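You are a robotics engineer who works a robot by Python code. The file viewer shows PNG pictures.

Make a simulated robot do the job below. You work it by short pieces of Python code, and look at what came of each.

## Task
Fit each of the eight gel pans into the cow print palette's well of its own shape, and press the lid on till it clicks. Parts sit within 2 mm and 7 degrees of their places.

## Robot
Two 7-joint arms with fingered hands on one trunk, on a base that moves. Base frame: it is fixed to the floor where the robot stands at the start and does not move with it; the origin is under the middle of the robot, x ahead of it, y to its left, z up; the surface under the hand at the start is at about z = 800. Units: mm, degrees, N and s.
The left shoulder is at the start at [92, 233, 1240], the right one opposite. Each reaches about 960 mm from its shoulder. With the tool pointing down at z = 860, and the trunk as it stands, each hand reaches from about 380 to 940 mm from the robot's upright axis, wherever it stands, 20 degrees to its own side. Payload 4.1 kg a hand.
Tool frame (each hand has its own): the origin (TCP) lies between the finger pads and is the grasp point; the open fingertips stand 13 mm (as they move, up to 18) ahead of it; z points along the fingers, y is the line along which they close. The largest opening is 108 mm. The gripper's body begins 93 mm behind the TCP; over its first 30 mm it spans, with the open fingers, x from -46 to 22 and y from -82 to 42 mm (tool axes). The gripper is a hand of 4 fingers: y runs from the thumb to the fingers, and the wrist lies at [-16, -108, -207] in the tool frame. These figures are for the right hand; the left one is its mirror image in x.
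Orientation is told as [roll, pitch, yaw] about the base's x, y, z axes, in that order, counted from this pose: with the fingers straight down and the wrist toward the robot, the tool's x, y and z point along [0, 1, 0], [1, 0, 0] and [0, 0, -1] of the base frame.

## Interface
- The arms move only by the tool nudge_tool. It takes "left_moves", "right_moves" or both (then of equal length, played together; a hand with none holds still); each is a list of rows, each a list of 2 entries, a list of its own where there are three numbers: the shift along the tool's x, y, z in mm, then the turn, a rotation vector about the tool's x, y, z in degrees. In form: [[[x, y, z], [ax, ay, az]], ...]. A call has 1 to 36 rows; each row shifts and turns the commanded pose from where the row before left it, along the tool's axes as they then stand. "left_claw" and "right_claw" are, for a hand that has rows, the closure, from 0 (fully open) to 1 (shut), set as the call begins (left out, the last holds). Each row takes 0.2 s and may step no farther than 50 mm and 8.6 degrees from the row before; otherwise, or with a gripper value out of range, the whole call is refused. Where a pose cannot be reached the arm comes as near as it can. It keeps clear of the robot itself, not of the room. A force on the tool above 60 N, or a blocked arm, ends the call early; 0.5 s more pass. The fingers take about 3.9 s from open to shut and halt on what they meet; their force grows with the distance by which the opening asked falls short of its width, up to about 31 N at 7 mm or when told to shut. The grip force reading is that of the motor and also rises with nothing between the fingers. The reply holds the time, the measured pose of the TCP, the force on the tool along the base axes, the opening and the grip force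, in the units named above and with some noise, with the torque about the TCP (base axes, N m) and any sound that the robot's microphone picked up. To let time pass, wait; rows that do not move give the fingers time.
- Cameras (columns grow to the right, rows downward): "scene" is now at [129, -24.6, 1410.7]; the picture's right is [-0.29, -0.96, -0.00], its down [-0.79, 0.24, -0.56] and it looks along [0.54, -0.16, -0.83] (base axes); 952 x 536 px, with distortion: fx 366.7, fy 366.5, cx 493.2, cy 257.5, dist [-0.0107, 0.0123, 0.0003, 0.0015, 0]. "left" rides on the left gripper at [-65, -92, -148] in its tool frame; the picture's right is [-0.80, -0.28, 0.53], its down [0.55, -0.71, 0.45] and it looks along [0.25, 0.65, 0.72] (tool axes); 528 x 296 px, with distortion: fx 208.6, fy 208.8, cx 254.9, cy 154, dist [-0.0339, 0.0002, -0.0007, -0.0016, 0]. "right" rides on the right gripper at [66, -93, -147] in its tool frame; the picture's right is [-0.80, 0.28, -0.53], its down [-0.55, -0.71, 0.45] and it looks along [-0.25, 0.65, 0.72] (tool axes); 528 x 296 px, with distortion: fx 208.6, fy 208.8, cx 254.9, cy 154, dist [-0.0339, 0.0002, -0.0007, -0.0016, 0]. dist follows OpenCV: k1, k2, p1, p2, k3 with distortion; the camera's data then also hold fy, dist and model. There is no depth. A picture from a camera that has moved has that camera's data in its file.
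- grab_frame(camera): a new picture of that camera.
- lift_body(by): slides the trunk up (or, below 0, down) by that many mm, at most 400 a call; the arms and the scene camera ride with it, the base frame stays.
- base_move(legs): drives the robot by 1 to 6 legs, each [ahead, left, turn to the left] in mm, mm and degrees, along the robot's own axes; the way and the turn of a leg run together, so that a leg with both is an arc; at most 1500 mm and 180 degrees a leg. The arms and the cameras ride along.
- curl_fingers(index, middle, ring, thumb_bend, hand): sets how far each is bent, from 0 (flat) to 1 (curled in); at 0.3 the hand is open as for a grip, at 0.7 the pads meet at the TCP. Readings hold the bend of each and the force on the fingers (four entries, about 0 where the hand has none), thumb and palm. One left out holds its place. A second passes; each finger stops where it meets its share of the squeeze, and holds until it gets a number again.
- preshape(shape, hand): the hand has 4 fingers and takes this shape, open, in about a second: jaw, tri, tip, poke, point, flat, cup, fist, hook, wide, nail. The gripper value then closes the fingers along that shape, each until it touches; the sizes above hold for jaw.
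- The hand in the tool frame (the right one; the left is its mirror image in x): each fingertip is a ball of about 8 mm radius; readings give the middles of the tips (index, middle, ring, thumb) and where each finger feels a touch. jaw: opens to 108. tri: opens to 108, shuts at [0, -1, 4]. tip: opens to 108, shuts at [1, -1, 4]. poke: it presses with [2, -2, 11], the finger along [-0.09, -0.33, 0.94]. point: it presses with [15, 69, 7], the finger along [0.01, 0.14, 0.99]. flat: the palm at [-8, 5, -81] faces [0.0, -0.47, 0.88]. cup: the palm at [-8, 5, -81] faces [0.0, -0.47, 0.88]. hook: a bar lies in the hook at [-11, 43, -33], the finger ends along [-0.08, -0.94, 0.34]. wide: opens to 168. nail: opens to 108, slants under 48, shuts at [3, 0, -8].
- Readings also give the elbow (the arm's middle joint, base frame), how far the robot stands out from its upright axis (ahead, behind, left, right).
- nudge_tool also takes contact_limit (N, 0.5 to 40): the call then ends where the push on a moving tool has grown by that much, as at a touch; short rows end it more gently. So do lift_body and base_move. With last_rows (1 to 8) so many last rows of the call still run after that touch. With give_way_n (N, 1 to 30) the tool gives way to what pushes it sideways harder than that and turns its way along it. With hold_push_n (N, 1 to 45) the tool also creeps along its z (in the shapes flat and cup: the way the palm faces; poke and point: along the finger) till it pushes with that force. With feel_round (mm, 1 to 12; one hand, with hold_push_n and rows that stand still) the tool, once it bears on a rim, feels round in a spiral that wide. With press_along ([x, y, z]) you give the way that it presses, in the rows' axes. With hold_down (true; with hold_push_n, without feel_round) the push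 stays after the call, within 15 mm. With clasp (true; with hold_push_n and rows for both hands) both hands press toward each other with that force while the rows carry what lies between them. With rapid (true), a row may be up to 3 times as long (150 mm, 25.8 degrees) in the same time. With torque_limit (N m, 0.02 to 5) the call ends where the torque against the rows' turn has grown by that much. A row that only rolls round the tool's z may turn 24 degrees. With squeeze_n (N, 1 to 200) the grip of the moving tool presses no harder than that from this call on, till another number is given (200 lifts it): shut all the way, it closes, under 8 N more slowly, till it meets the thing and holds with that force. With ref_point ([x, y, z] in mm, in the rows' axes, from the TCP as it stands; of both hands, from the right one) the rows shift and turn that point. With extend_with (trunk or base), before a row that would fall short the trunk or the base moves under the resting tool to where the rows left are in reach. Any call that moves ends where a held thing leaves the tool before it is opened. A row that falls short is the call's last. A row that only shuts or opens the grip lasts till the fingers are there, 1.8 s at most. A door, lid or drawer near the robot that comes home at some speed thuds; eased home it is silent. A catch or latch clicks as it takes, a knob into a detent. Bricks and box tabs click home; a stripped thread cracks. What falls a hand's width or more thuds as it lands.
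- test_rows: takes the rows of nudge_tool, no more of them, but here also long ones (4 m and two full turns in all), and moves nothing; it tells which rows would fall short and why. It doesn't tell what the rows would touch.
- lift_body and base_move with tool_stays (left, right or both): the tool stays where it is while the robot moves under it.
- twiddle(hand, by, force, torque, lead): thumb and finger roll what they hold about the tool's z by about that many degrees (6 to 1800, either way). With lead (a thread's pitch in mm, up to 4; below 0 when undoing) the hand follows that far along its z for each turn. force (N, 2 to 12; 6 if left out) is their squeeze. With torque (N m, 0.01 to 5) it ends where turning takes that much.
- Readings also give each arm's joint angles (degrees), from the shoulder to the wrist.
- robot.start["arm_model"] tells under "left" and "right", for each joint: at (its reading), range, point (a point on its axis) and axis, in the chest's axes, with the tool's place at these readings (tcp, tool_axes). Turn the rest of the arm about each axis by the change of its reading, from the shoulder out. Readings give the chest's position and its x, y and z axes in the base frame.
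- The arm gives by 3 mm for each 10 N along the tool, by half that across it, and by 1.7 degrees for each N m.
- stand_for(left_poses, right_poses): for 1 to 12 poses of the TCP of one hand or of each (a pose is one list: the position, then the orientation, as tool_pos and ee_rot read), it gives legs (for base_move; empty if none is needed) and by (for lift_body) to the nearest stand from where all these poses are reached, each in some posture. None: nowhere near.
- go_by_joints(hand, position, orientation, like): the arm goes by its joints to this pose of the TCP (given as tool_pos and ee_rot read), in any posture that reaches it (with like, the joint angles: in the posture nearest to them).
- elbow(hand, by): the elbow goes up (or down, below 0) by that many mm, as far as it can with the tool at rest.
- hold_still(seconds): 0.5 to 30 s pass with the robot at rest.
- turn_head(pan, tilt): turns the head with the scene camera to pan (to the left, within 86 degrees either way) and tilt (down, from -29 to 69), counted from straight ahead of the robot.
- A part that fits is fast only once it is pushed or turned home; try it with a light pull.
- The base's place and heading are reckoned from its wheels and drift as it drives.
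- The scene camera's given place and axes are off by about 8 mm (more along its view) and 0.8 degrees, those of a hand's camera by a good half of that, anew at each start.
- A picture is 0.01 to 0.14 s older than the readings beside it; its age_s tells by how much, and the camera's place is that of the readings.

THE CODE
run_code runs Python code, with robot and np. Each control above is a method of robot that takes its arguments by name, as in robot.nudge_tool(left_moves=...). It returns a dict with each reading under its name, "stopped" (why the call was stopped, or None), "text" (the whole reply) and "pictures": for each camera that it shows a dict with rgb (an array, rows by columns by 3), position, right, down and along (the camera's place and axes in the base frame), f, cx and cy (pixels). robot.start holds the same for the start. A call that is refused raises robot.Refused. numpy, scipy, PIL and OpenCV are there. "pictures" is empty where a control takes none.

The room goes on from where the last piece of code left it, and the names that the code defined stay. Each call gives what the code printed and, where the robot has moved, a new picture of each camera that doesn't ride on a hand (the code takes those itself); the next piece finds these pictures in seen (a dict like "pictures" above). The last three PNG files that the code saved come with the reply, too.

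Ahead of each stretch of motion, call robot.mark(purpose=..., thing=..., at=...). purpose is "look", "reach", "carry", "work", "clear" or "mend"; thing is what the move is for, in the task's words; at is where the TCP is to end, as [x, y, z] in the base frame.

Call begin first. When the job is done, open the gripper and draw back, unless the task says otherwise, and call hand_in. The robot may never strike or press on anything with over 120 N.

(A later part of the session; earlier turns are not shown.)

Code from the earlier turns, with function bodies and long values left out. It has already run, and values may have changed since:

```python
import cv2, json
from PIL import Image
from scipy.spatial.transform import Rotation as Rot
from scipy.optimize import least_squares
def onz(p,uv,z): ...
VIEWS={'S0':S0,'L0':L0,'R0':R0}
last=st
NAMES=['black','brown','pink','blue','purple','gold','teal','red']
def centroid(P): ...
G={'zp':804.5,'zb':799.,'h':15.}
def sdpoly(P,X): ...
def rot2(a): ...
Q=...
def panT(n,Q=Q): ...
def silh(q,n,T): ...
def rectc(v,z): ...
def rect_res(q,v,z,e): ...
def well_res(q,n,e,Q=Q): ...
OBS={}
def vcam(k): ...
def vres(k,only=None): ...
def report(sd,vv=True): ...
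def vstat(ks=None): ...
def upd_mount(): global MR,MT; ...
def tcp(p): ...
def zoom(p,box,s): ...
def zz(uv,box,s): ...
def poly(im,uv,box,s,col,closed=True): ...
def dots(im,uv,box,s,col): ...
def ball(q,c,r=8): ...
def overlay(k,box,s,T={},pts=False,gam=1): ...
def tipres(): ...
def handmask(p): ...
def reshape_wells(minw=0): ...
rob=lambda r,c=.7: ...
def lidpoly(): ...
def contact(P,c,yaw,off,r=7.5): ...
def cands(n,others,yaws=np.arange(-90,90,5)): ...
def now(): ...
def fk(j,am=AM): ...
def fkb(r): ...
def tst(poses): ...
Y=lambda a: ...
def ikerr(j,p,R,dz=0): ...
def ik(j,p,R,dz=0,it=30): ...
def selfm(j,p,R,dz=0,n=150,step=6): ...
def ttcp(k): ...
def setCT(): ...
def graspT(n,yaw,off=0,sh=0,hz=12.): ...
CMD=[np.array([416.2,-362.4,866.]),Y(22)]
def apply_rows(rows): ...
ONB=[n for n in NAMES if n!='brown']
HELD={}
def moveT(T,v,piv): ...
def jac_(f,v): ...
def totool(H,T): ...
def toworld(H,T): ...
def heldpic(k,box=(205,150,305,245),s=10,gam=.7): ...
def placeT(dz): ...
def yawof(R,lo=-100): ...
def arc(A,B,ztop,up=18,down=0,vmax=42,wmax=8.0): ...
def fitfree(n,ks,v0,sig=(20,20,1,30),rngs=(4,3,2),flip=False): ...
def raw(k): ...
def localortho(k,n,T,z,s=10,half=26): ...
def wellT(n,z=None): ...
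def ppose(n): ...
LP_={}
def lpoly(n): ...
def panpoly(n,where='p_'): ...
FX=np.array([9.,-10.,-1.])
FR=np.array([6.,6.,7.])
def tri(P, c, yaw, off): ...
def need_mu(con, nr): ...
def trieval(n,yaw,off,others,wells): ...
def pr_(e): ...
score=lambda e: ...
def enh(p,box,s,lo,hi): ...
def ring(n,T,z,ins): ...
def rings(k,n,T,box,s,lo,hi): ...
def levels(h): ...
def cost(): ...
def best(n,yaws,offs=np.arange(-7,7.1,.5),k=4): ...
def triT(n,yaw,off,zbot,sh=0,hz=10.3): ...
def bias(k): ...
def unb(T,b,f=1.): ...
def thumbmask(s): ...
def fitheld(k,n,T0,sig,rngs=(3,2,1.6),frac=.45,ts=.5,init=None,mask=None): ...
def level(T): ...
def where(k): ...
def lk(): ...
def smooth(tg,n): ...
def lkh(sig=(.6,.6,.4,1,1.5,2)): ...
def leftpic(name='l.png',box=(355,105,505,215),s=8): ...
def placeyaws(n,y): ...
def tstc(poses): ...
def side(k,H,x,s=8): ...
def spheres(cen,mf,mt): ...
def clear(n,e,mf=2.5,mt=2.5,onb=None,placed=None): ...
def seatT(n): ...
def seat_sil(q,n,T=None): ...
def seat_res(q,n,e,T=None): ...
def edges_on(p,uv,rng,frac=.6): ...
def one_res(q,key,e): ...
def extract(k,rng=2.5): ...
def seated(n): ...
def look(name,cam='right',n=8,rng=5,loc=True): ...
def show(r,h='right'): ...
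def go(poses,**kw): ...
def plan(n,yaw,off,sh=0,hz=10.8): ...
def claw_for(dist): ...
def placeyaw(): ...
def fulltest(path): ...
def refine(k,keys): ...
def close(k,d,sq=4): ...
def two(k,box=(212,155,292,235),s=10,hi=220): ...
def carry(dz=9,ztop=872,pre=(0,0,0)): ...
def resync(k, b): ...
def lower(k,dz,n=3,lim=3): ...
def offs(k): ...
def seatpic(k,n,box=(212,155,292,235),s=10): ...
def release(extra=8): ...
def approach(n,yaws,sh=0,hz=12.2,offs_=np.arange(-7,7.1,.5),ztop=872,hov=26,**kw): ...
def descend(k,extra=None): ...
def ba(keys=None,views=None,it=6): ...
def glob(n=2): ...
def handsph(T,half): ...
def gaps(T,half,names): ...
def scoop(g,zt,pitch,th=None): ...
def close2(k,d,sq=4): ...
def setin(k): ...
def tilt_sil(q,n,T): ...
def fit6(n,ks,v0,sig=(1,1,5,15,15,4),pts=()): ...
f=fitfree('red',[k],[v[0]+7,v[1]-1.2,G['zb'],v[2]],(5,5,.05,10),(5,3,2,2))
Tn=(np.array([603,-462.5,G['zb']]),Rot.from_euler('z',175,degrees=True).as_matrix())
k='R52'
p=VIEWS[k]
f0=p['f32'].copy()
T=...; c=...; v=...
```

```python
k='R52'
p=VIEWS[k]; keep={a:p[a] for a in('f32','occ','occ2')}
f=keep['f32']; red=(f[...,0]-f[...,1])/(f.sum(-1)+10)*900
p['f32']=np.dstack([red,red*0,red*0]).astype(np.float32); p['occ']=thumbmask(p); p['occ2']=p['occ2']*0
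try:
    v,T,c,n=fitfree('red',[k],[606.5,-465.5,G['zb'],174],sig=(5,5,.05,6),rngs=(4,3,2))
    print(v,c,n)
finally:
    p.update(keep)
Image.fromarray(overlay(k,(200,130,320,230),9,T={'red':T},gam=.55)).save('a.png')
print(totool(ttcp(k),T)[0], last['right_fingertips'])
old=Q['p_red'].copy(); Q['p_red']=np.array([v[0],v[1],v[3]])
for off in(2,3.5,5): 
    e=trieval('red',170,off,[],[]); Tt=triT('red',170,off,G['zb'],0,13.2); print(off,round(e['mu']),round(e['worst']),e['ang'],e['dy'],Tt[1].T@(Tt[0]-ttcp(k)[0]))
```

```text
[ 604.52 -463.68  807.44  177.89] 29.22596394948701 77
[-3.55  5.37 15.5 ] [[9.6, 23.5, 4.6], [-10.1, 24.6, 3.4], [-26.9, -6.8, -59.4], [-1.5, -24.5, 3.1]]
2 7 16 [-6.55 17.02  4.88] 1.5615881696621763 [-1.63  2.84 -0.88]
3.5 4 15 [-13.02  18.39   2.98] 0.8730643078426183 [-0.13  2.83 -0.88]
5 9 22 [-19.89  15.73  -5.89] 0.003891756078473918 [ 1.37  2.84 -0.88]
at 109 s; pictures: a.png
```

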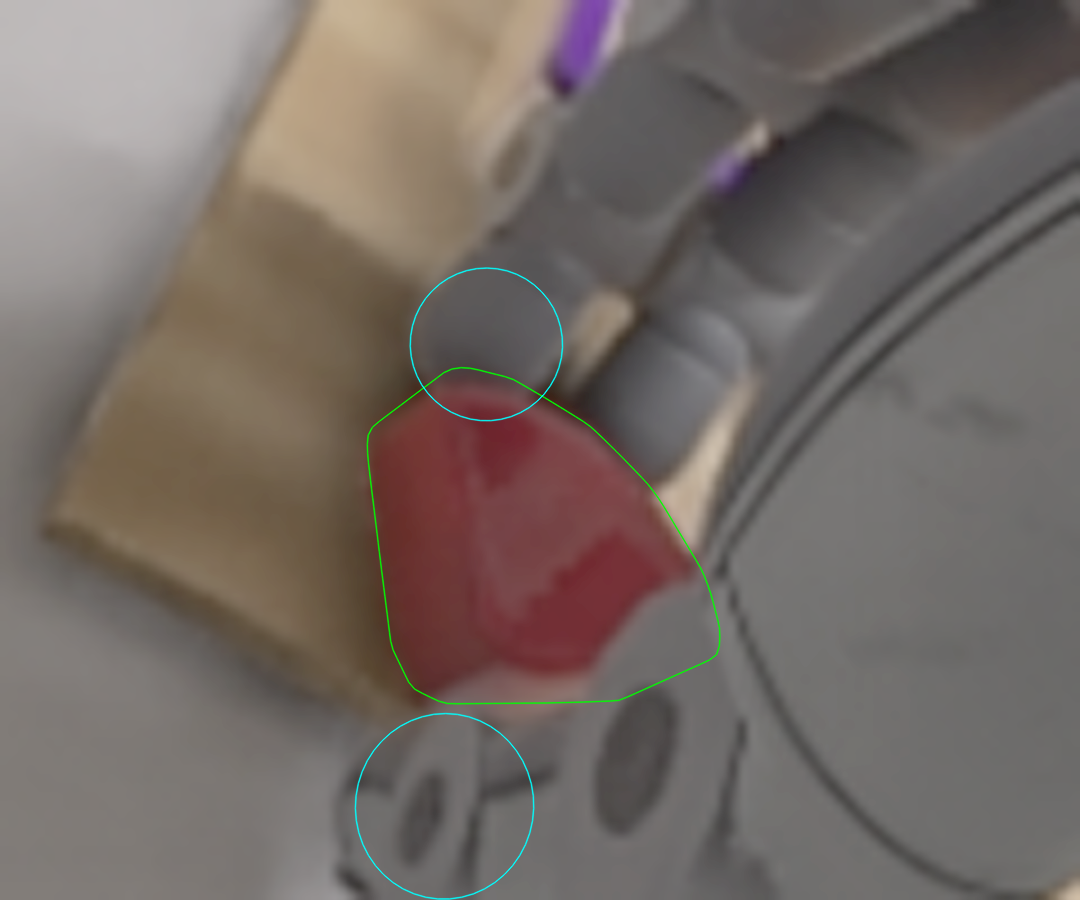

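```python
for kk in OBS: OBS[kk].pop('p_red',None)
for kk in VIEWS:
    VIEWS[kk]['pans']=[a for a in VIEWS[kk].get('pans',NAMES) if a!='red']
Q['p_red']=np.array([605.3,-464.0,177.])
k=close2('R52',np.array([0,1.6,-.8]))
print({a:last[a] for a in last if a.startswith('right') and a not in('right_joints',)})
Image.fromarray(two(k)).save('b.png')
```

```text
t 111.5 stop None | pos [609.8, -468.4, 826.5] [-0.1, 0.2, 170.0] F [0.2, 0.3, -0.6] w 14.7 ff [0.0, 0.0, 0.0, 0.0, 0.1, 0.0] j [  69   52  -87   54  113 -101 -158]
   tips [[9.3, 5.4, 4.4], [-9.6, 18.6, 3.9], [-1.3, -17.3, 2.4]] touch None chest z 1221.4
R53 tcp [ 607.45 -467.84  825.54] [ -0.04   0.17 170.01] vs cmd [-1.7  -1.4  -2.16] [-0.19 -0.15  0.05] v [-0.27 -2.15  2.62  0.13  0.04  0.06] sd [0.41 0.67 0.39] n 196 mad 0.11
Traceback (most recent call last):
  File "code61", line 7, in close2
    T=fitheld(k,n,totool(ttcp(k),panT(n)),[2,2,.25,.5,.5,6],rngs=(4,3,2,1.6),ts=1.); HELD.update(T=T,T0=T); print('pan in hand',T[0]); return k
  File "code33", line 15, in fitheld
    f=least_squares(fn,v,jac=lambda v:jac_(fn,v)); v=f.x
  File "code33", line 14, in <lambda>
    fn=lambda v:np.r_[rob(pan_res(c,n,moveT(T0,v,piv),e)[0]/sc/.6),tres(moveT(T0,v,piv))/ts,v/sig]
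                                                                   ~~~~^^^^^^^^^^^^^^^^^
  File "code33", line 11, in <lambda>
    tres=lambda T:(sdf(n,((tc-T[0])@T[1])[:,:2]/Q['sc'][0])*Q['sc'][0]+Q['cl'][0])
                           ~~^~~~~
ValueError: operands could not be broadcast together with shapes (0,) (3,)
at 112 s; pictures: scene
```

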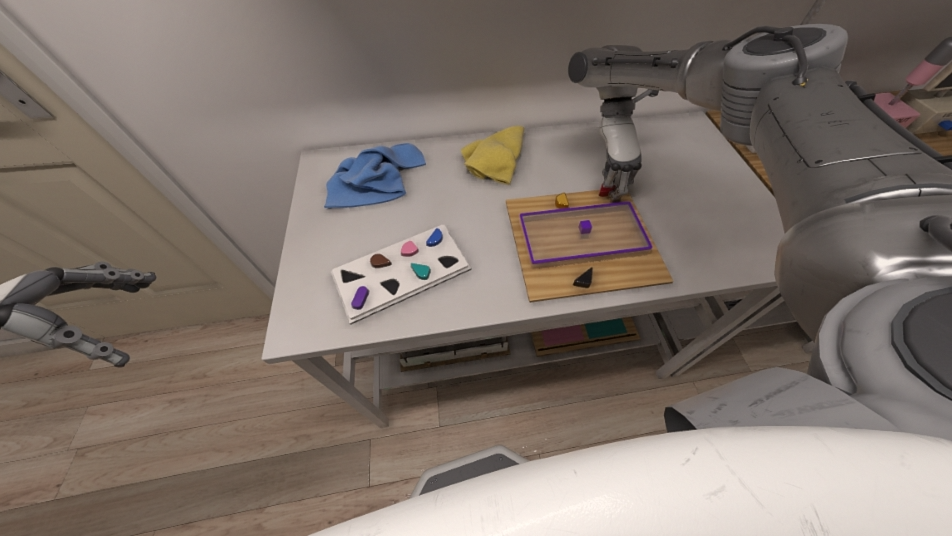

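```python
k='R53'
Image.fromarray(overlay(k,(200,130,330,240),8,gam=.55)).save('a.png')
print(last['text'])
s=seen['scene']['rgb']; Image.fromarray(cv2.resize(s[150:230,570:670],None,fx=10,fy=10,interpolation=cv2.INTER_CUBIC)).save('b.png')
print(CMD[0])
```

```text
time_s: 111.5
left_tool_pos: [490.6, 376.7, 928.4]
left_ee_rot: [-32.0, -0.1, -0.2]
left_wrist_force: [0.9, 0.7, 0.6]
left_moment: [-0.01, -0.02, -0.01]
left_gripper_width: 107.8
left_grasp_force: 0.1
left_shape: jaw
left_bend: [0.3, 0.3, 0.3, 0.3]
left_finger forces: [0.1, 0.0, 0.0, 0.1, 0.0, 0.1]
left_fingertips: [[-8.4, 61.0, 3.6], [9.9, 62.4, 4.3], [27.3, 62.4, -0.3], [7.5, -61.5, 2.4]]
left_joint angles: [-7.0, 84.3, -13.6, 106.9, -73.5, 29.2, -171.7]
left_elbow: [79.4, 619.6, 1172.3]
right_tool_pos: [609.8, -468.4, 826.5]
right_ee_rot: [-0.1, 0.2, 170.0]
right_wrist_force: [0.2, 0.3, -0.6]
right_moment: [-0.01, 0.01, -0.01]
right_gripper_width: 14.7
right_grasp_force: 0.0
right_shape: tri
right_bend: [0.7, 0.62, 0.95, 0.63]
right_finger forces: [0.0, 0.0, 0.0, 0.0, 0.1, 0.0]
right_fingertips: [[9.3, 5.4, 4.4], [-9.6, 18.6, 3.9], [-26.9, -6.8, -59.4], [-1.3, -17.3, 2.4]]
right_joint angles: [68.7, 51.7, -87.4, 53.6, 113.1, -100.7, -157.9]
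right_elbow: [401.3, -451.4, 1176.0]
right joints allow a turn about the tool's z of: [150.0, -20.0]
trunk travel left (down, up): [-728.0, 212.0]
robot x, y, heading: [2.7, -1.1, 0.1]
stands out: [775.0, 289.0, 688.0, 572.0]
chest position: [3.0, 0.1, 1221.4]
chest axes: [[1.0, 0.0, -0.0036], [0.0, 1.0, -0.0005], [0.0036, 0.0005, 1.0]]
head pan, tilt: [-17.0, 55.5]
[ 609.15 -466.43  827.71]
at 112 s; pictures: a.png, b.png
```

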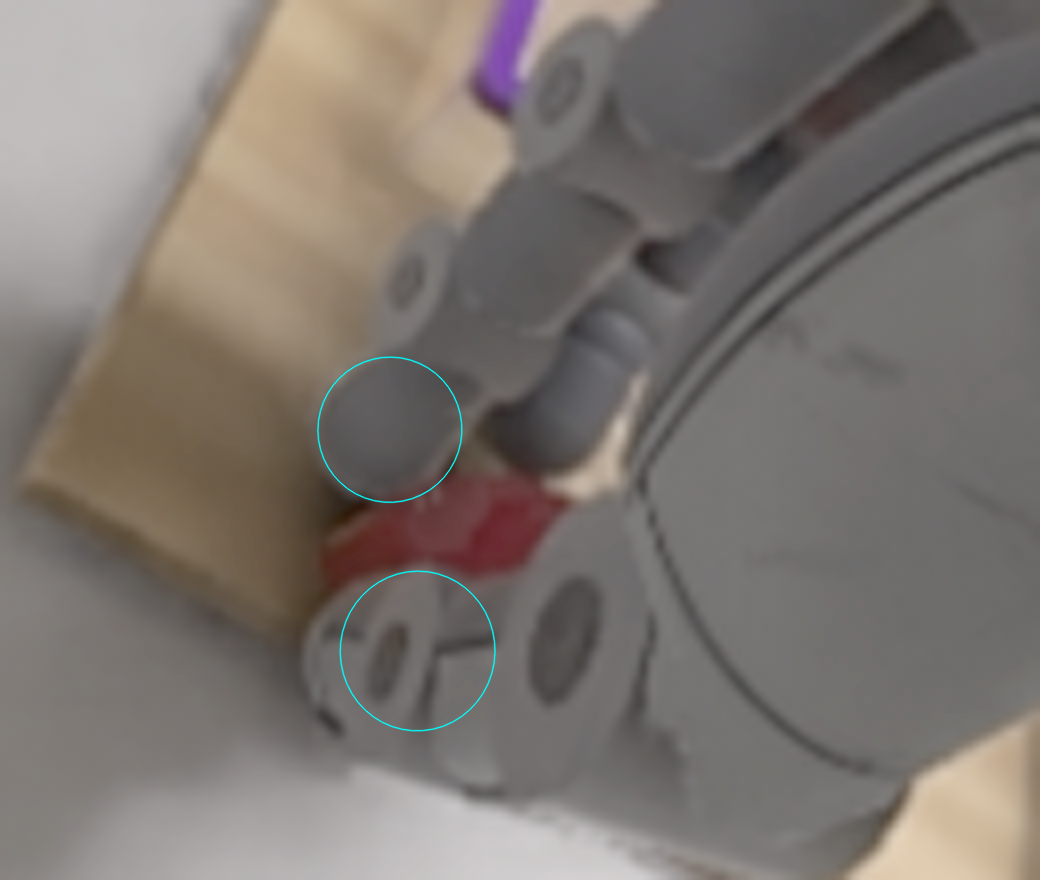

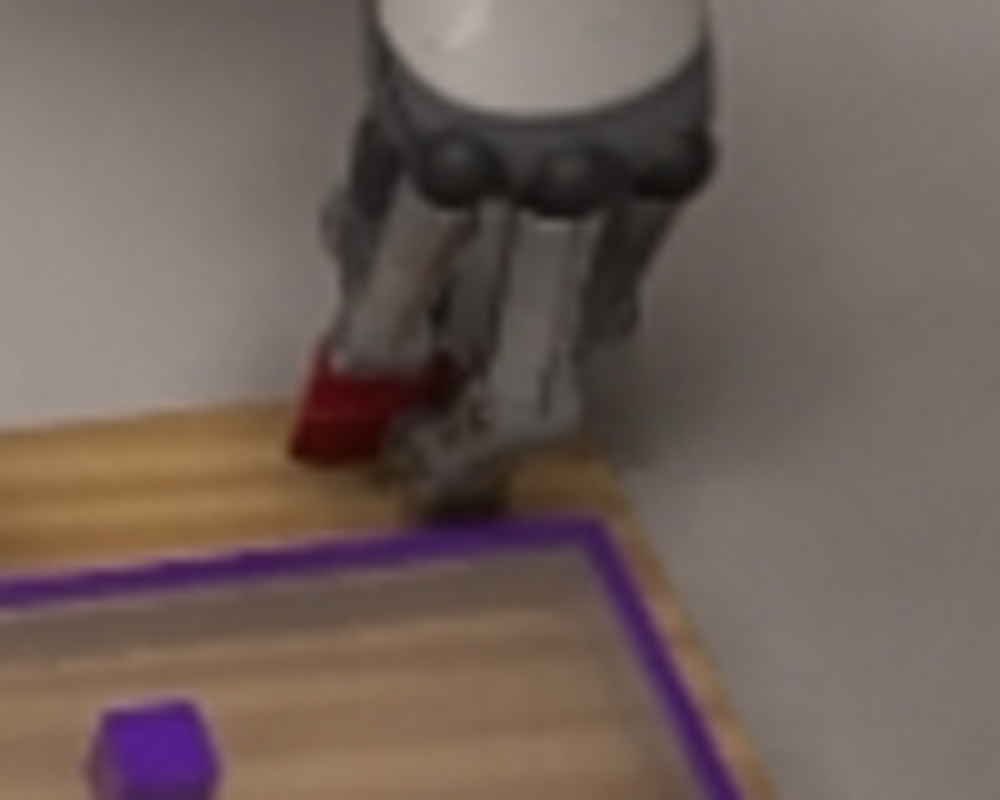

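```python
print(VIEWS['R52']['read']['right_tool_pos'],Q['v_R52'],VIEWS['R51']['read']['right_tool_pos'],Q['v_R51'],VIEWS['R50']['read']['right_tool_pos'],Q['v_R50'])
HELD.clear()
print([a for a in VIEWS if a[0]=='S'])
ps=look('S53','scene',n=12)
print(Q['v_S53'])
box=(580,170,640,215)
def redness(f): return (f[...,0]-f[...,1])
Tn=(np.array([615,-452,G['zb']]),Rot.from_euler('z',177,degrees=True).as_matrix())
im=overlay('S53',box,18,T={'red':Tn},gam=.6)
t,R=ttcp('R53'); q=vcam('S53')
for i in(0,1,3): poly(im,ball(q,t+R@np.array(last['right_fingertips'][i])),box,18,(0,255,255))
Image.fromarray(im).save('b.png')
Image.fromarray(overlay('R53',(200,130,330,240),8,T={'red':Tn},gam=.55)).save('a.png')
print(G)
```

```text
[612.8, -469.7, 824.4] [ 0.9  -0.76  3.08  0.12  0.08  0.05] [604.0, -468.7, 829.0] [ 0.22 -1.59  3.34 -0.02  0.01  0.18] [598.4, -466.1, 849.0] [ 0.7  -1.97  1.81  0.1   0.13  0.05]
['S0', 'S1', 'S2', 'S3', 'S4']
[-0.39  0.86  0.96  0.04  0.14  0.02]
{'zp': 813.8007288670502, 'zb': 807.4369372623573, 'h': 17.415510002810034}
at 112 s; pictures: b.png, a.png
```

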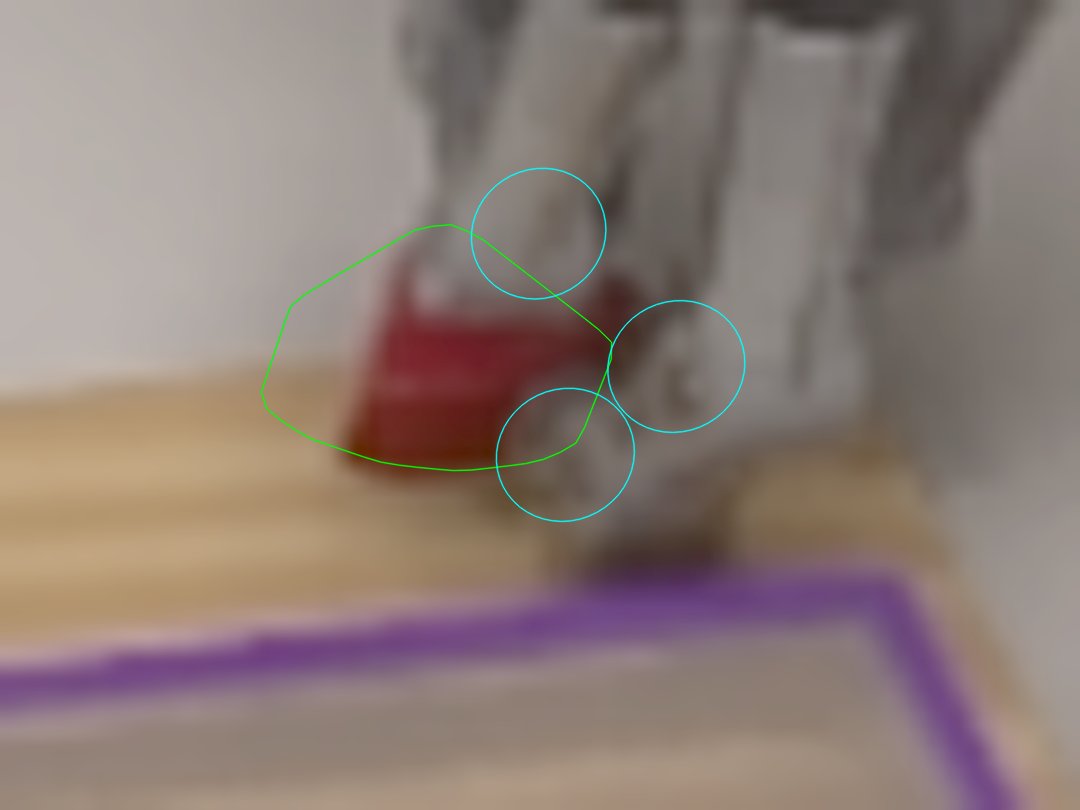

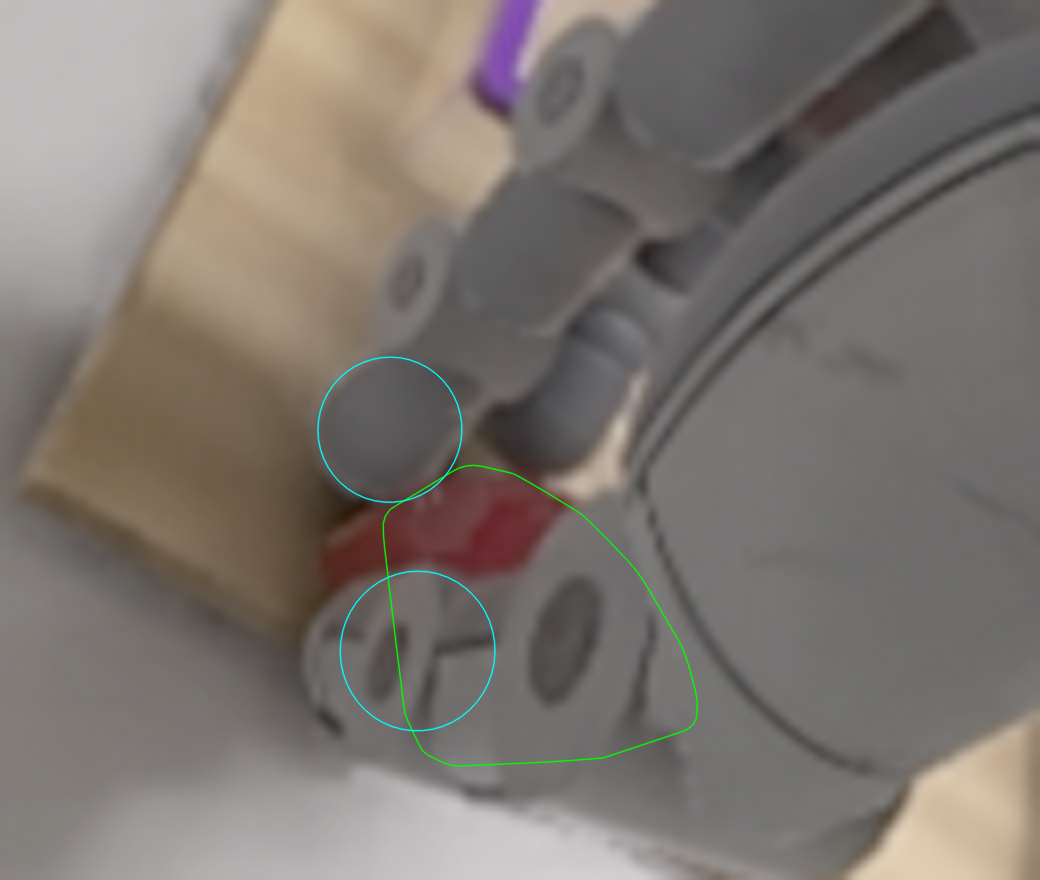

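```python
r=robot.grab_frame(camera='right')
print({a:r[a] for a in r if a.startswith('right') and 'joint' not in a})
print(VIEWS['R53']['read']['right_fingertips'],VIEWS['S53']['read'].get('right_fingertips'))
import matplotlib
```

```text
{}
[[9.3, 5.4, 4.4], [-9.6, 18.6, 3.9], [-26.9, -6.8, -59.4], [-1.3, -17.3, 2.4]] [[9.3, 5.4, 4.4], [-9.6, 18.6, 3.9], [-26.9, -6.8, -59.4], [-1.3, -17.3, 2.4]]
Traceback (most recent call last):
  File "code77", line 5, in <module>
    import matplotlib
ModuleNotFoundError: No module named 'matplotlib'
at 112 s; pictures: none, as the robot has not moved
```

```python
def topview(items,c,s=12,W=900):
    im=np.full((W,W,3),255,np.uint8)
    f=lambda P:np.c_[W/2-(P[:,1]-c[1])*s,W/2-(P[:,0]-c[0])*s].round().astype(np.int32)
    for P,col in items: cv2.polylines(im,[f(P)],True,col,1,cv2.LINE_AA)
    return im
circ=lambda c,r=8:np.array(c[:2])+r*np.c_[np.cos(np.linspace(0,6.283,40)),np.sin(np.linspace(0,6.283,40))]
it=[(panpoly('red'),(255,0,0)),(lidpoly(),(120,0,200))]
for kk,col in(('R52',(0,160,0)),('R53',(0,0,255))):
    t,R=ttcp(kk)
    for i in(0,1,3): it.append((circ(t+R@np.array(VIEWS[kk]['read']['right_fingertips'][i])),col))
Image.fromarray(topview(it,[607,-465],9)).save('a.png')
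```

```text
at 112 s; pictures: a.png
```

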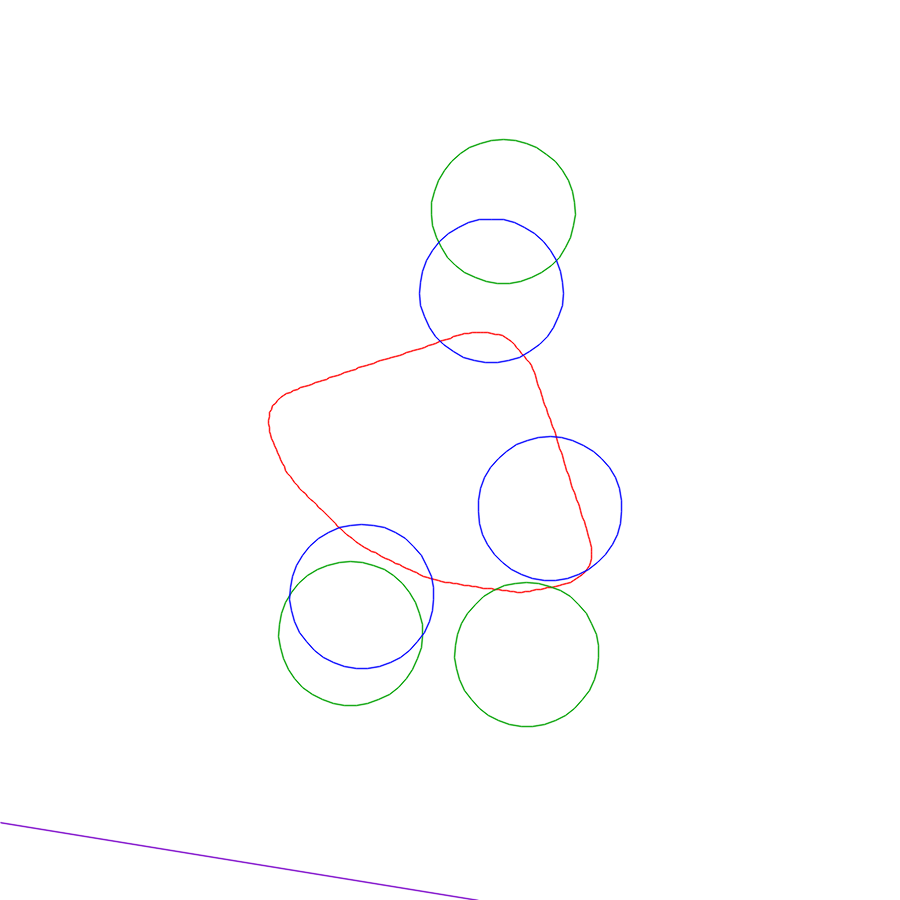

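```python
def redmap(k):
    f=VIEWS[k]['f32']; return np.clip(((f[...,0]/(f[...,1]+4))-1.7)/1.0,0,1)
Image.fromarray(np.hstack([cv2.resize((redmap('R53')[130:240,200:330]*255).astype(np.uint8),None,fx=6,fy=6,interpolation=cv2.INTER_CUBIC),cv2.resize((redmap('S53')[170:214,580:640]*255).astype(np.uint8),None,fx=15,fy=15,interpolation=cv2.INTER_CUBIC)])).save('r.png')
t,R=ttcp('R53'); tips=np.array([t+R@np.array(last['right_fingertips'][i]) for i in(0,1,3)])
# hand-picked outline points (pixels)
pr=np.array([[322,560],[328,545],[360,520],[440,478],[480,472],[530,482],[565,500]])/8+[200,130]-.5+.5/8
psn=np.array([[400,265],[385,320],[370,390],[348,450],[375,474],[430,478],[480,468],[625,280],[640,305]])/18+[580,170]-.5+.5/18
def Tv(v): return (np.array([v[0],v[1],G['zb']]),Rot.from_euler('z',v[2],degrees=True).as_matrix())
def res(v):
    T=Tv(v); a=sdpoly(silh(vcam('R53'),'red',T),pr); b=sdpoly(silh(vcam('S53'),'red',T),psn)
    P=LP_['red']@rot2(v[2]).T+v[:2]; c=np.minimum(sdpoly(P,tips[:,:2])-7,0)
    return np.r_[a,b*2,c]
for th in(200,220,240,260,280):
    f=least_squares(res,[610,-455,th],diff_step=1e-4); print(f.x,round(f.cost,1))
    if th==240: vb=f.x
Tn=Tv(vb); box=(580,170,640,215)
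Image.fromarray(overlay('S53',box,15,T={'red':Tn},gam=.6)).save('b.png')
Image.fromarray(overlay('R53',(200,130,330,240),7,T={'red':Tn},gam=.55)).save('a.png')
```

```text
[ 612.49 -456.42  209.71] 8.8
[ 612.51 -456.42  209.82] 8.8
[ 612.5  -456.42  209.68] 8.8
[ 612.49 -456.42  209.7 ] 8.8
[ 614.54 -459.01  313.16] 77.6
at 112 s; pictures: r.png, b.png, a.png
```

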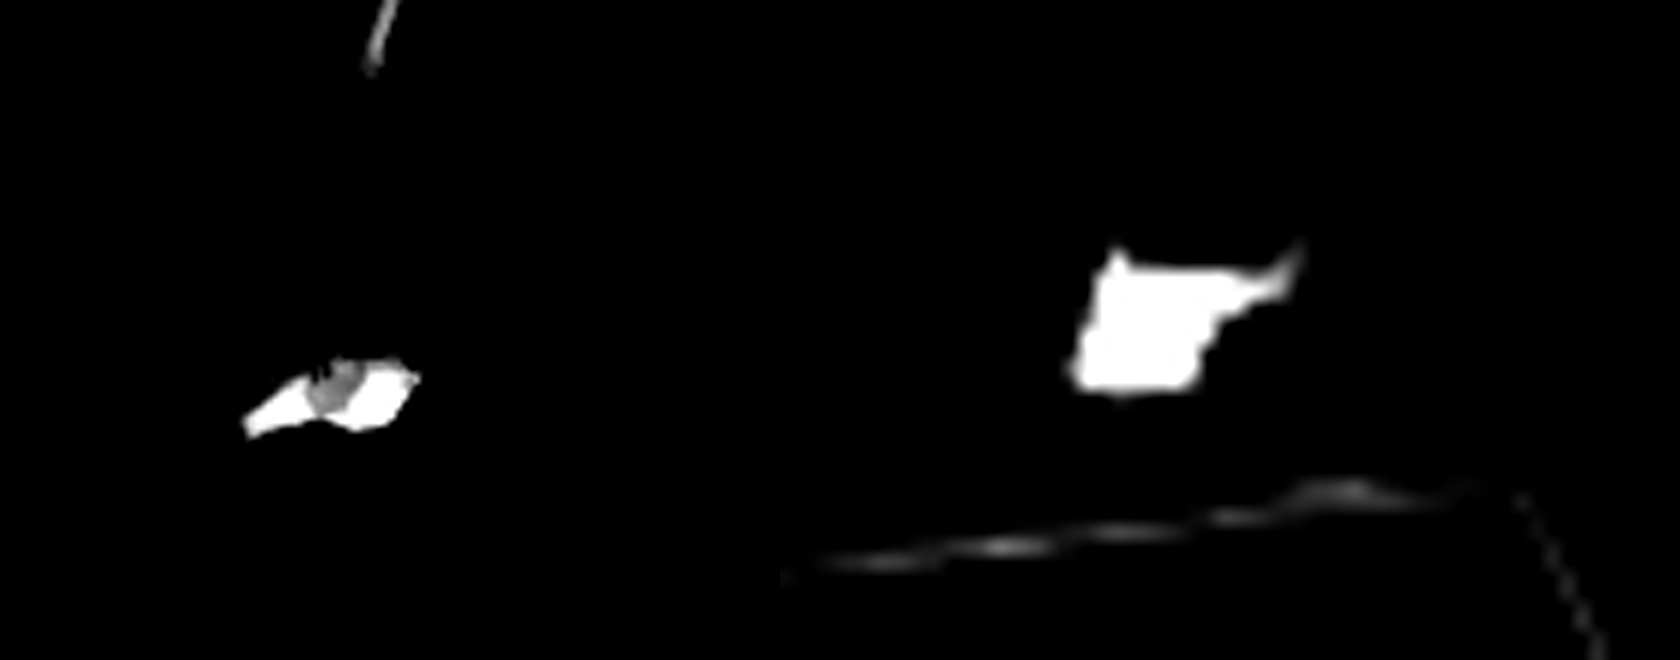

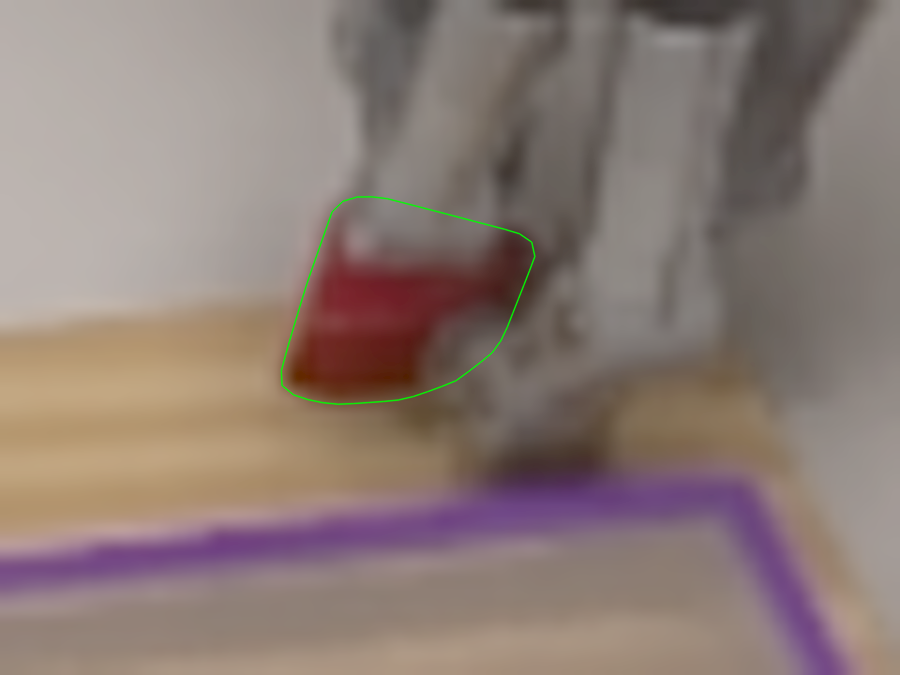

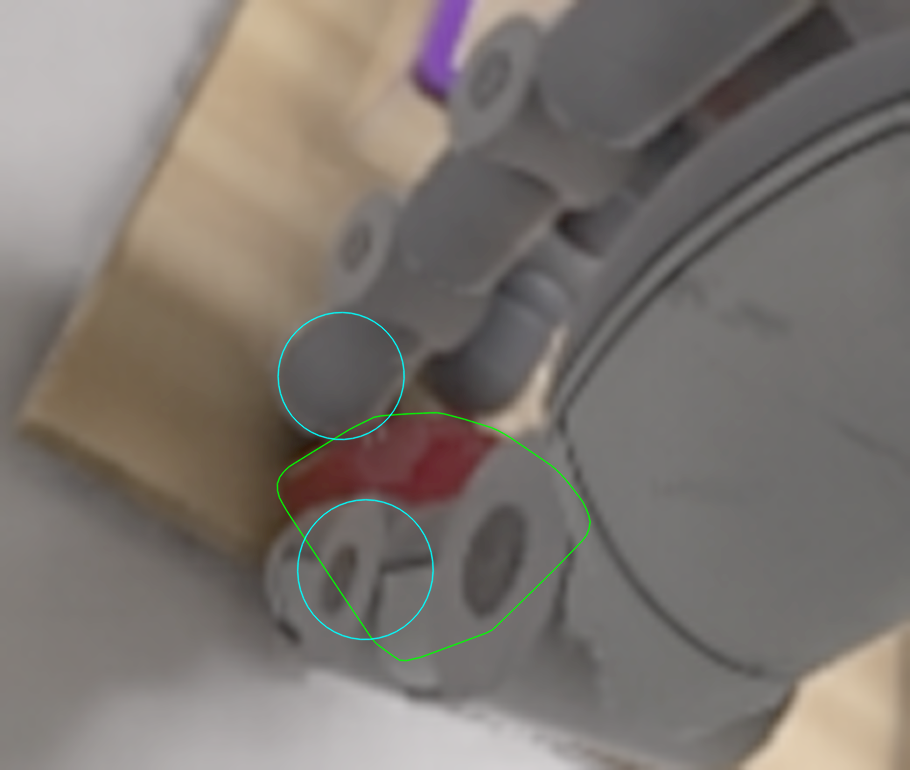

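```python
Q['p_red']=np.array([612.8,-456.4,211.]); 
if 'red' not in ONB: ONB.append('red')
def wmap(n,yaws,offs_):
    P=panpoly(n); c=centroid(P)[0]; W=np.full((len(offs_),len(yaws)),np.nan); M=W.copy()
    for j,y in enumerate(yaws):
        for i,o in enumerate(offs_):
            t=tri(P,c,y,o)
            if t is not None: W[i,j]=t[0][:2,1].mean()-t[0][2,1]
    return W
yaws=np.arange(-90,270,2.); of=np.arange(-9,9.1,.5); ims=[]; WM={}
for n in('red','gold','black'):
    W=WM[n]=wmap(n,yaws,of); lo=np.nanmin(W); print(n,lo,np.nanmax(W))
    a=np.nan_to_num((W-lo)/(np.nanmax(W)-lo)*255,nan=0).astype(np.uint8); a=cv2.applyColorMap(a,cv2.COLORMAP_TURBO)[...,::-1].copy(); a[np.isnan(W)]=255
    a=cv2.resize(a,None,fx=8,fy=8,interpolation=cv2.INTER_NEAREST)
    for y in range(-90,270,30): cv2.putText(a,str(y),(int((y+90)*4),12),0,.45,(0,0,0)); cv2.line(a,(int((y+90)*4+4),0),(int((y+90)*4+4),300),(0,0,0))
    cv2.line(a,(0,148),(1440,148),(0,0,0)); ims.append(a); ims.append(a[:6]*0)
Image.fromarray(np.vstack(ims)).save('a.png')
q=vcam('R53'); E=onz(q,np.array([[203,190.7],[238,210],[309,245],[402,295]]),G['zb']); print(E)
it=[(panpoly('red'),(255,0,0)),(panpoly('gold'),(200,150,0)),(panpoly('black'),(0,0,0)),(lidpoly(),(120,0,200)),(E[:2,:2],(150,100,0))]
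for x in tips: it.append((circ(x),(0,0,255)))
Image.fromarray(topview(it,[520,-380],3.2)).save('b.png')
```

```text
red 31.803689081657662 47.57978215846671
gold 30.518827291398097 48.671562059438685
black 28.663328121678127 57.25880396470521
[[ 616.17 -509.64  807.44]
 [ 621.59 -474.68  807.44]
 [ 631.25 -389.71  807.44]
 [ 655.9  -228.88  807.44]]
at 112 s; pictures: a.png, b.png
```

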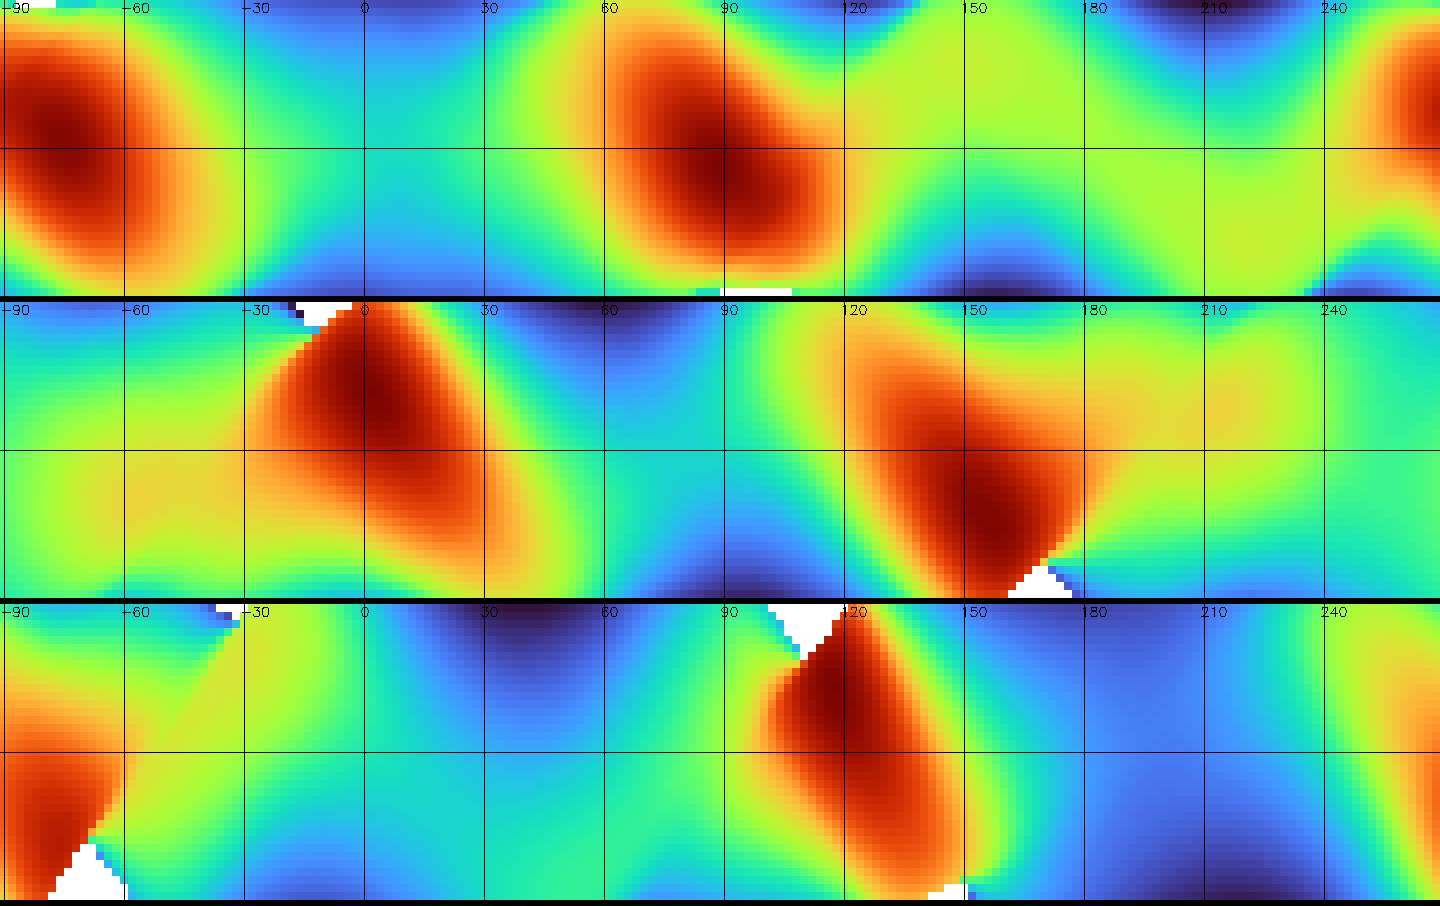

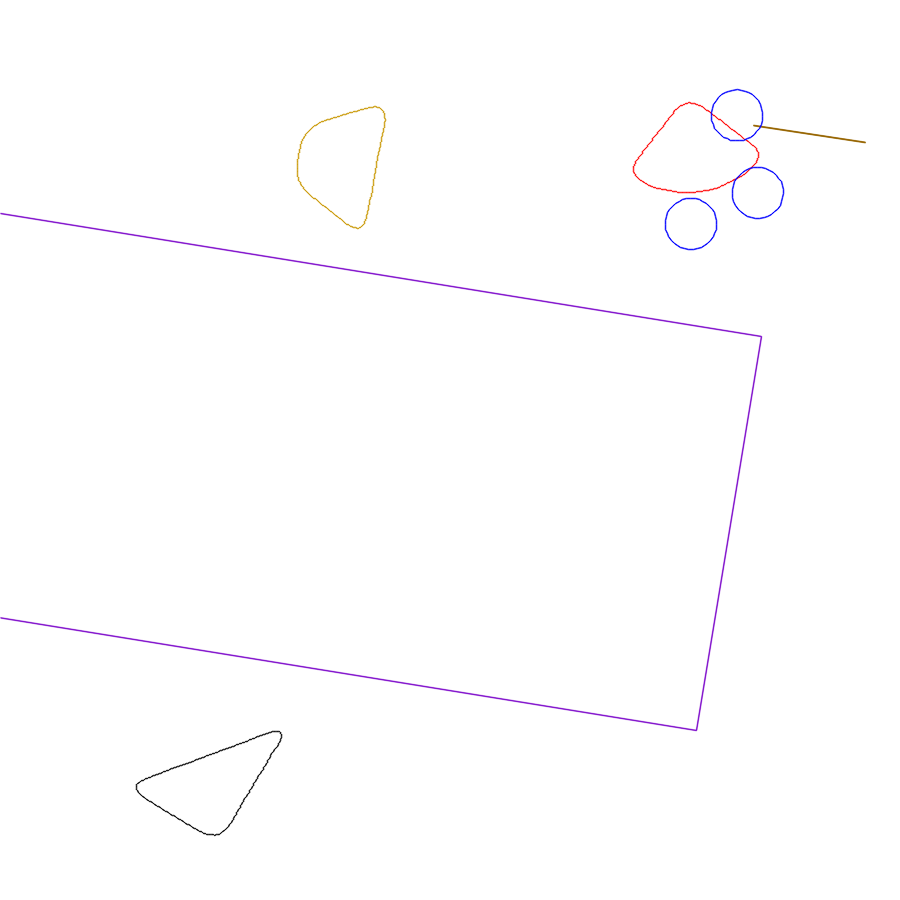

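```python
print(FR,FX)
es=best('gold',np.arange(72,92,1.),np.arange(-3,3.1,.5),k=3)
T=plan('gold',es[0]['yaw'],es[0]['off'],0,11.8); print(gaps(T,23,['red']))
ONB.remove('red')
k=approach('gold',[es[0]['yaw']],0,11.8,[es[0]['off']],ztop=858,right_claw=claw_for(46))
ONB.append('red')
Image.fromarray(overlay(k,(0,0,528,296),3,T={'red':panT('red')},gam=.7)).save('r.png')
```

```text
[6. 6. 7.] [ 9.3 -9.1 -0.7]
  yaw   79 off  0.0 mu  2.1 worst  8.4 ang [-21.  21.   0.] dy -0.1 w 23.0 lid 15.9 pan 65.5 red well 19.1 purple
  yaw   77 off  0.5 mu  1.5 worst  8.5 ang [-21.  21.   1.] dy -0.6 w 23.2 lid 16.6 pan 65.6 red well 18.7 purple
  yaw   78 off  0.0 mu  1.8 worst  8.5 ang [-23.  24.   3.] dy -0.1 w 23.0 lid 16.2 pan 65.6 red well 18.9 purple
gold grasp [ 609.97 -345.87  823.04] mu 2 8 [-21.  21.   0.] dy -0.1 centres apart 36.0
{'lid': (15.0, 35.4, 23.5), 'red': (108.8, 106.1, 49.5)}
  yaw   79 off  0.0 mu  2.1 worst  8.4 ang [-21.  21.   0.] dy -0.1 w 23.0 lid 15.9 pan 99.0  well 19.1 purple
gold grasp [ 609.97 -345.87  823.04] mu 2 8 [-21.  21.   0.] dy -0.1 centres apart 36.0
{}
15 None
t 115.0 stop None | pos [611.2, -350.5, 848.1] [0.4, -0.4, 79.3] F [-0.4, 0.2, 0.2] w 28.7 ff [0.0, 0.1, 0.0, 0.0, 0.0, 0.1] j [ 70  71 -90  90 133 -44 -72]
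   tips [[10.4, 21.6, 3.5], [-9.9, 22.9, 3.4], [-1.3, -22.7, 2.8]] touch None chest z 1220.0
R54 tcp [ 612.75 -349.64  847.37] [ 0.61 -0.34 79.28] vs cmd [ 2.79 -3.77 -1.67] [ 0.61 -0.34  0.28] v [ 1.89  1.01  1.37  0.21 -0.27  0.08] sd [0.13 0.15 0.12] n 836 mad 0.17
to go [ -2.79   3.77 -24.33]
at 115 s; pictures: scene, r.png
```

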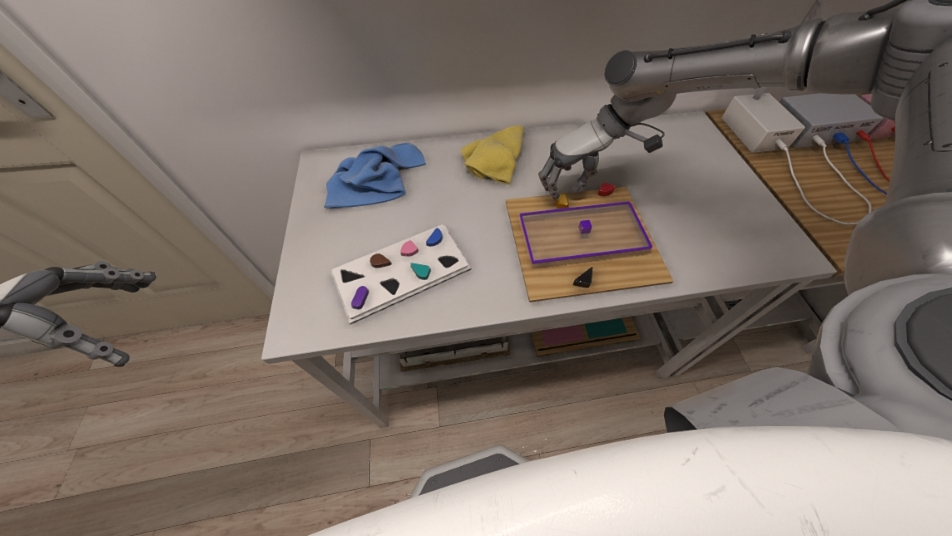

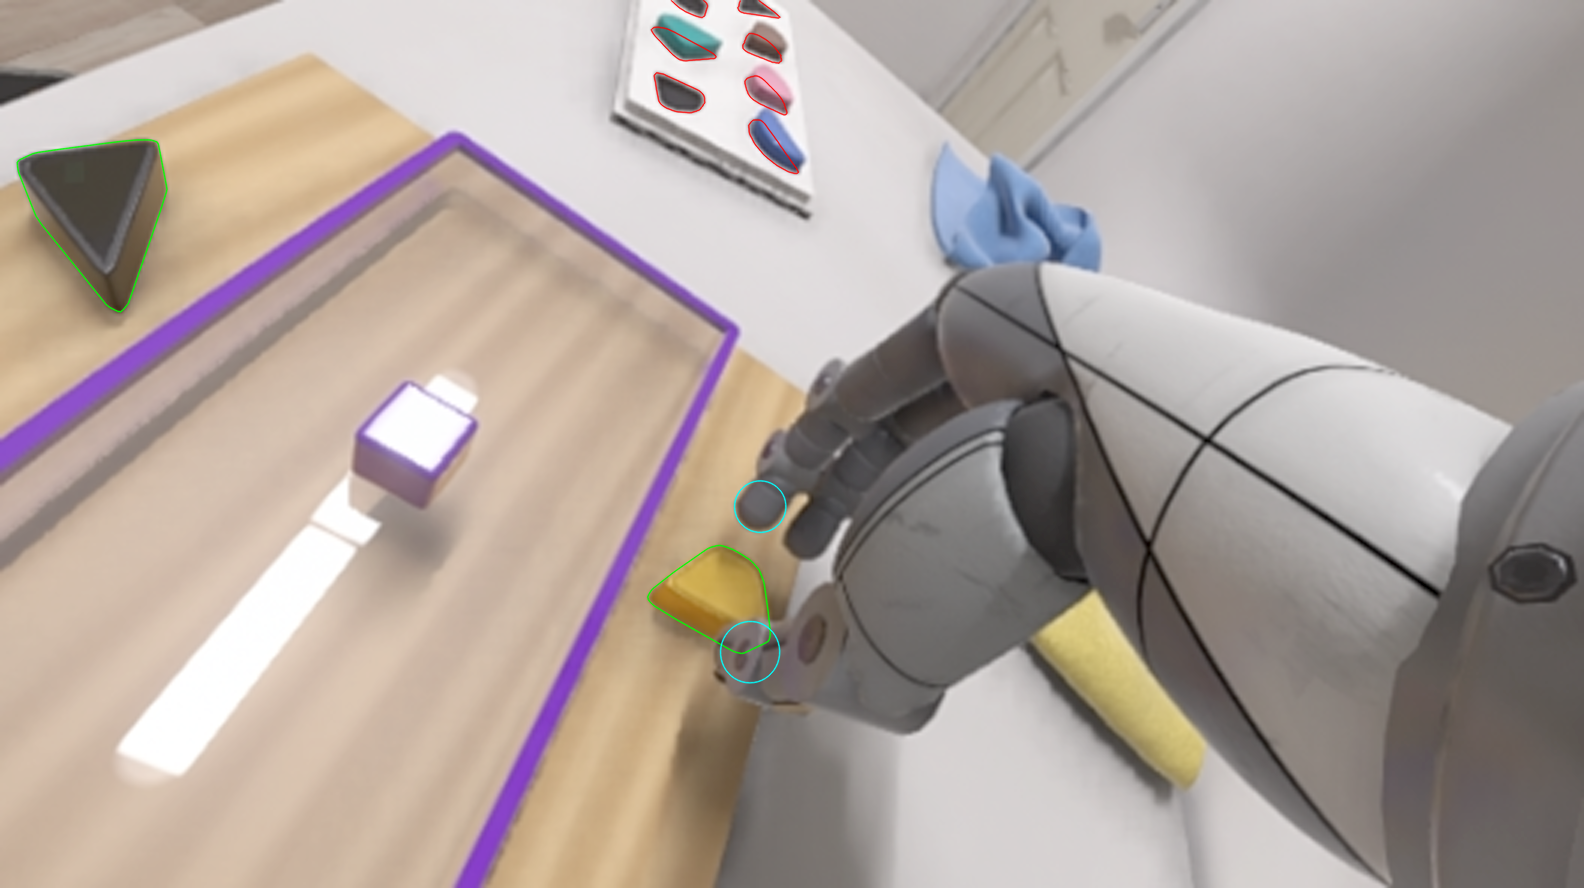

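```python
ONB.remove('red')
look('S54','scene',n=12)
v,T,c,n=fitfree('red',['S54'],[612.8,-456.4,G['zb'],215],sig=(5,5,.02,15),rngs=(3,2,1.5)); print(v,c,n); Q['p_red']=v[[0,1,3]]
Image.fromarray(overlay('S54',(585,172,630,205),20,T={'red':T},gam=.7)).save('a.png')
r,k,d=descend(k)
Image.fromarray(overlay(k,(200,130,330,240),7,gam=.7)).save('b.png')
```

```text
[ 613.68 -455.85  807.44  204.84] 4.7665552008038 53
gold grasp [ 609.99 -345.84  823.04] mu 2 8 [-21.  21.   0.] dy -0.1 centres apart 36.0
t 116.5 stop None | pos [607.1, -345.7, 825.5] [-0.6, -0.2, 78.9] F [-0.1, 0.1, 0.0] w 28.7 ff [0.0, 0.0, 0.0, 0.1, 0.1, 0.0] j [ 68  70 -90  90 131 -41 -72]
   tips [[10.4, 21.6, 3.5], [-9.9, 22.9, 3.4], [-1.3, -22.7, 2.8]] touch None chest z 1220.0
R55 tcp [ 609.3  -345.06  824.07] [-0.21 -0.21 79.  ] vs cmd [ 2.09 -2.99 -0.63] [ 0.4  -0.55  0.29] v [ 2.47 -0.19  1.52  0.11 -0.19  0.14] sd [0.12 0.16 0.12] n 720 mad 0.15
left to go (tool axes) [-0.83 -0.63  1.03]
at 117 s; pictures: scene, a.png, b.png
```

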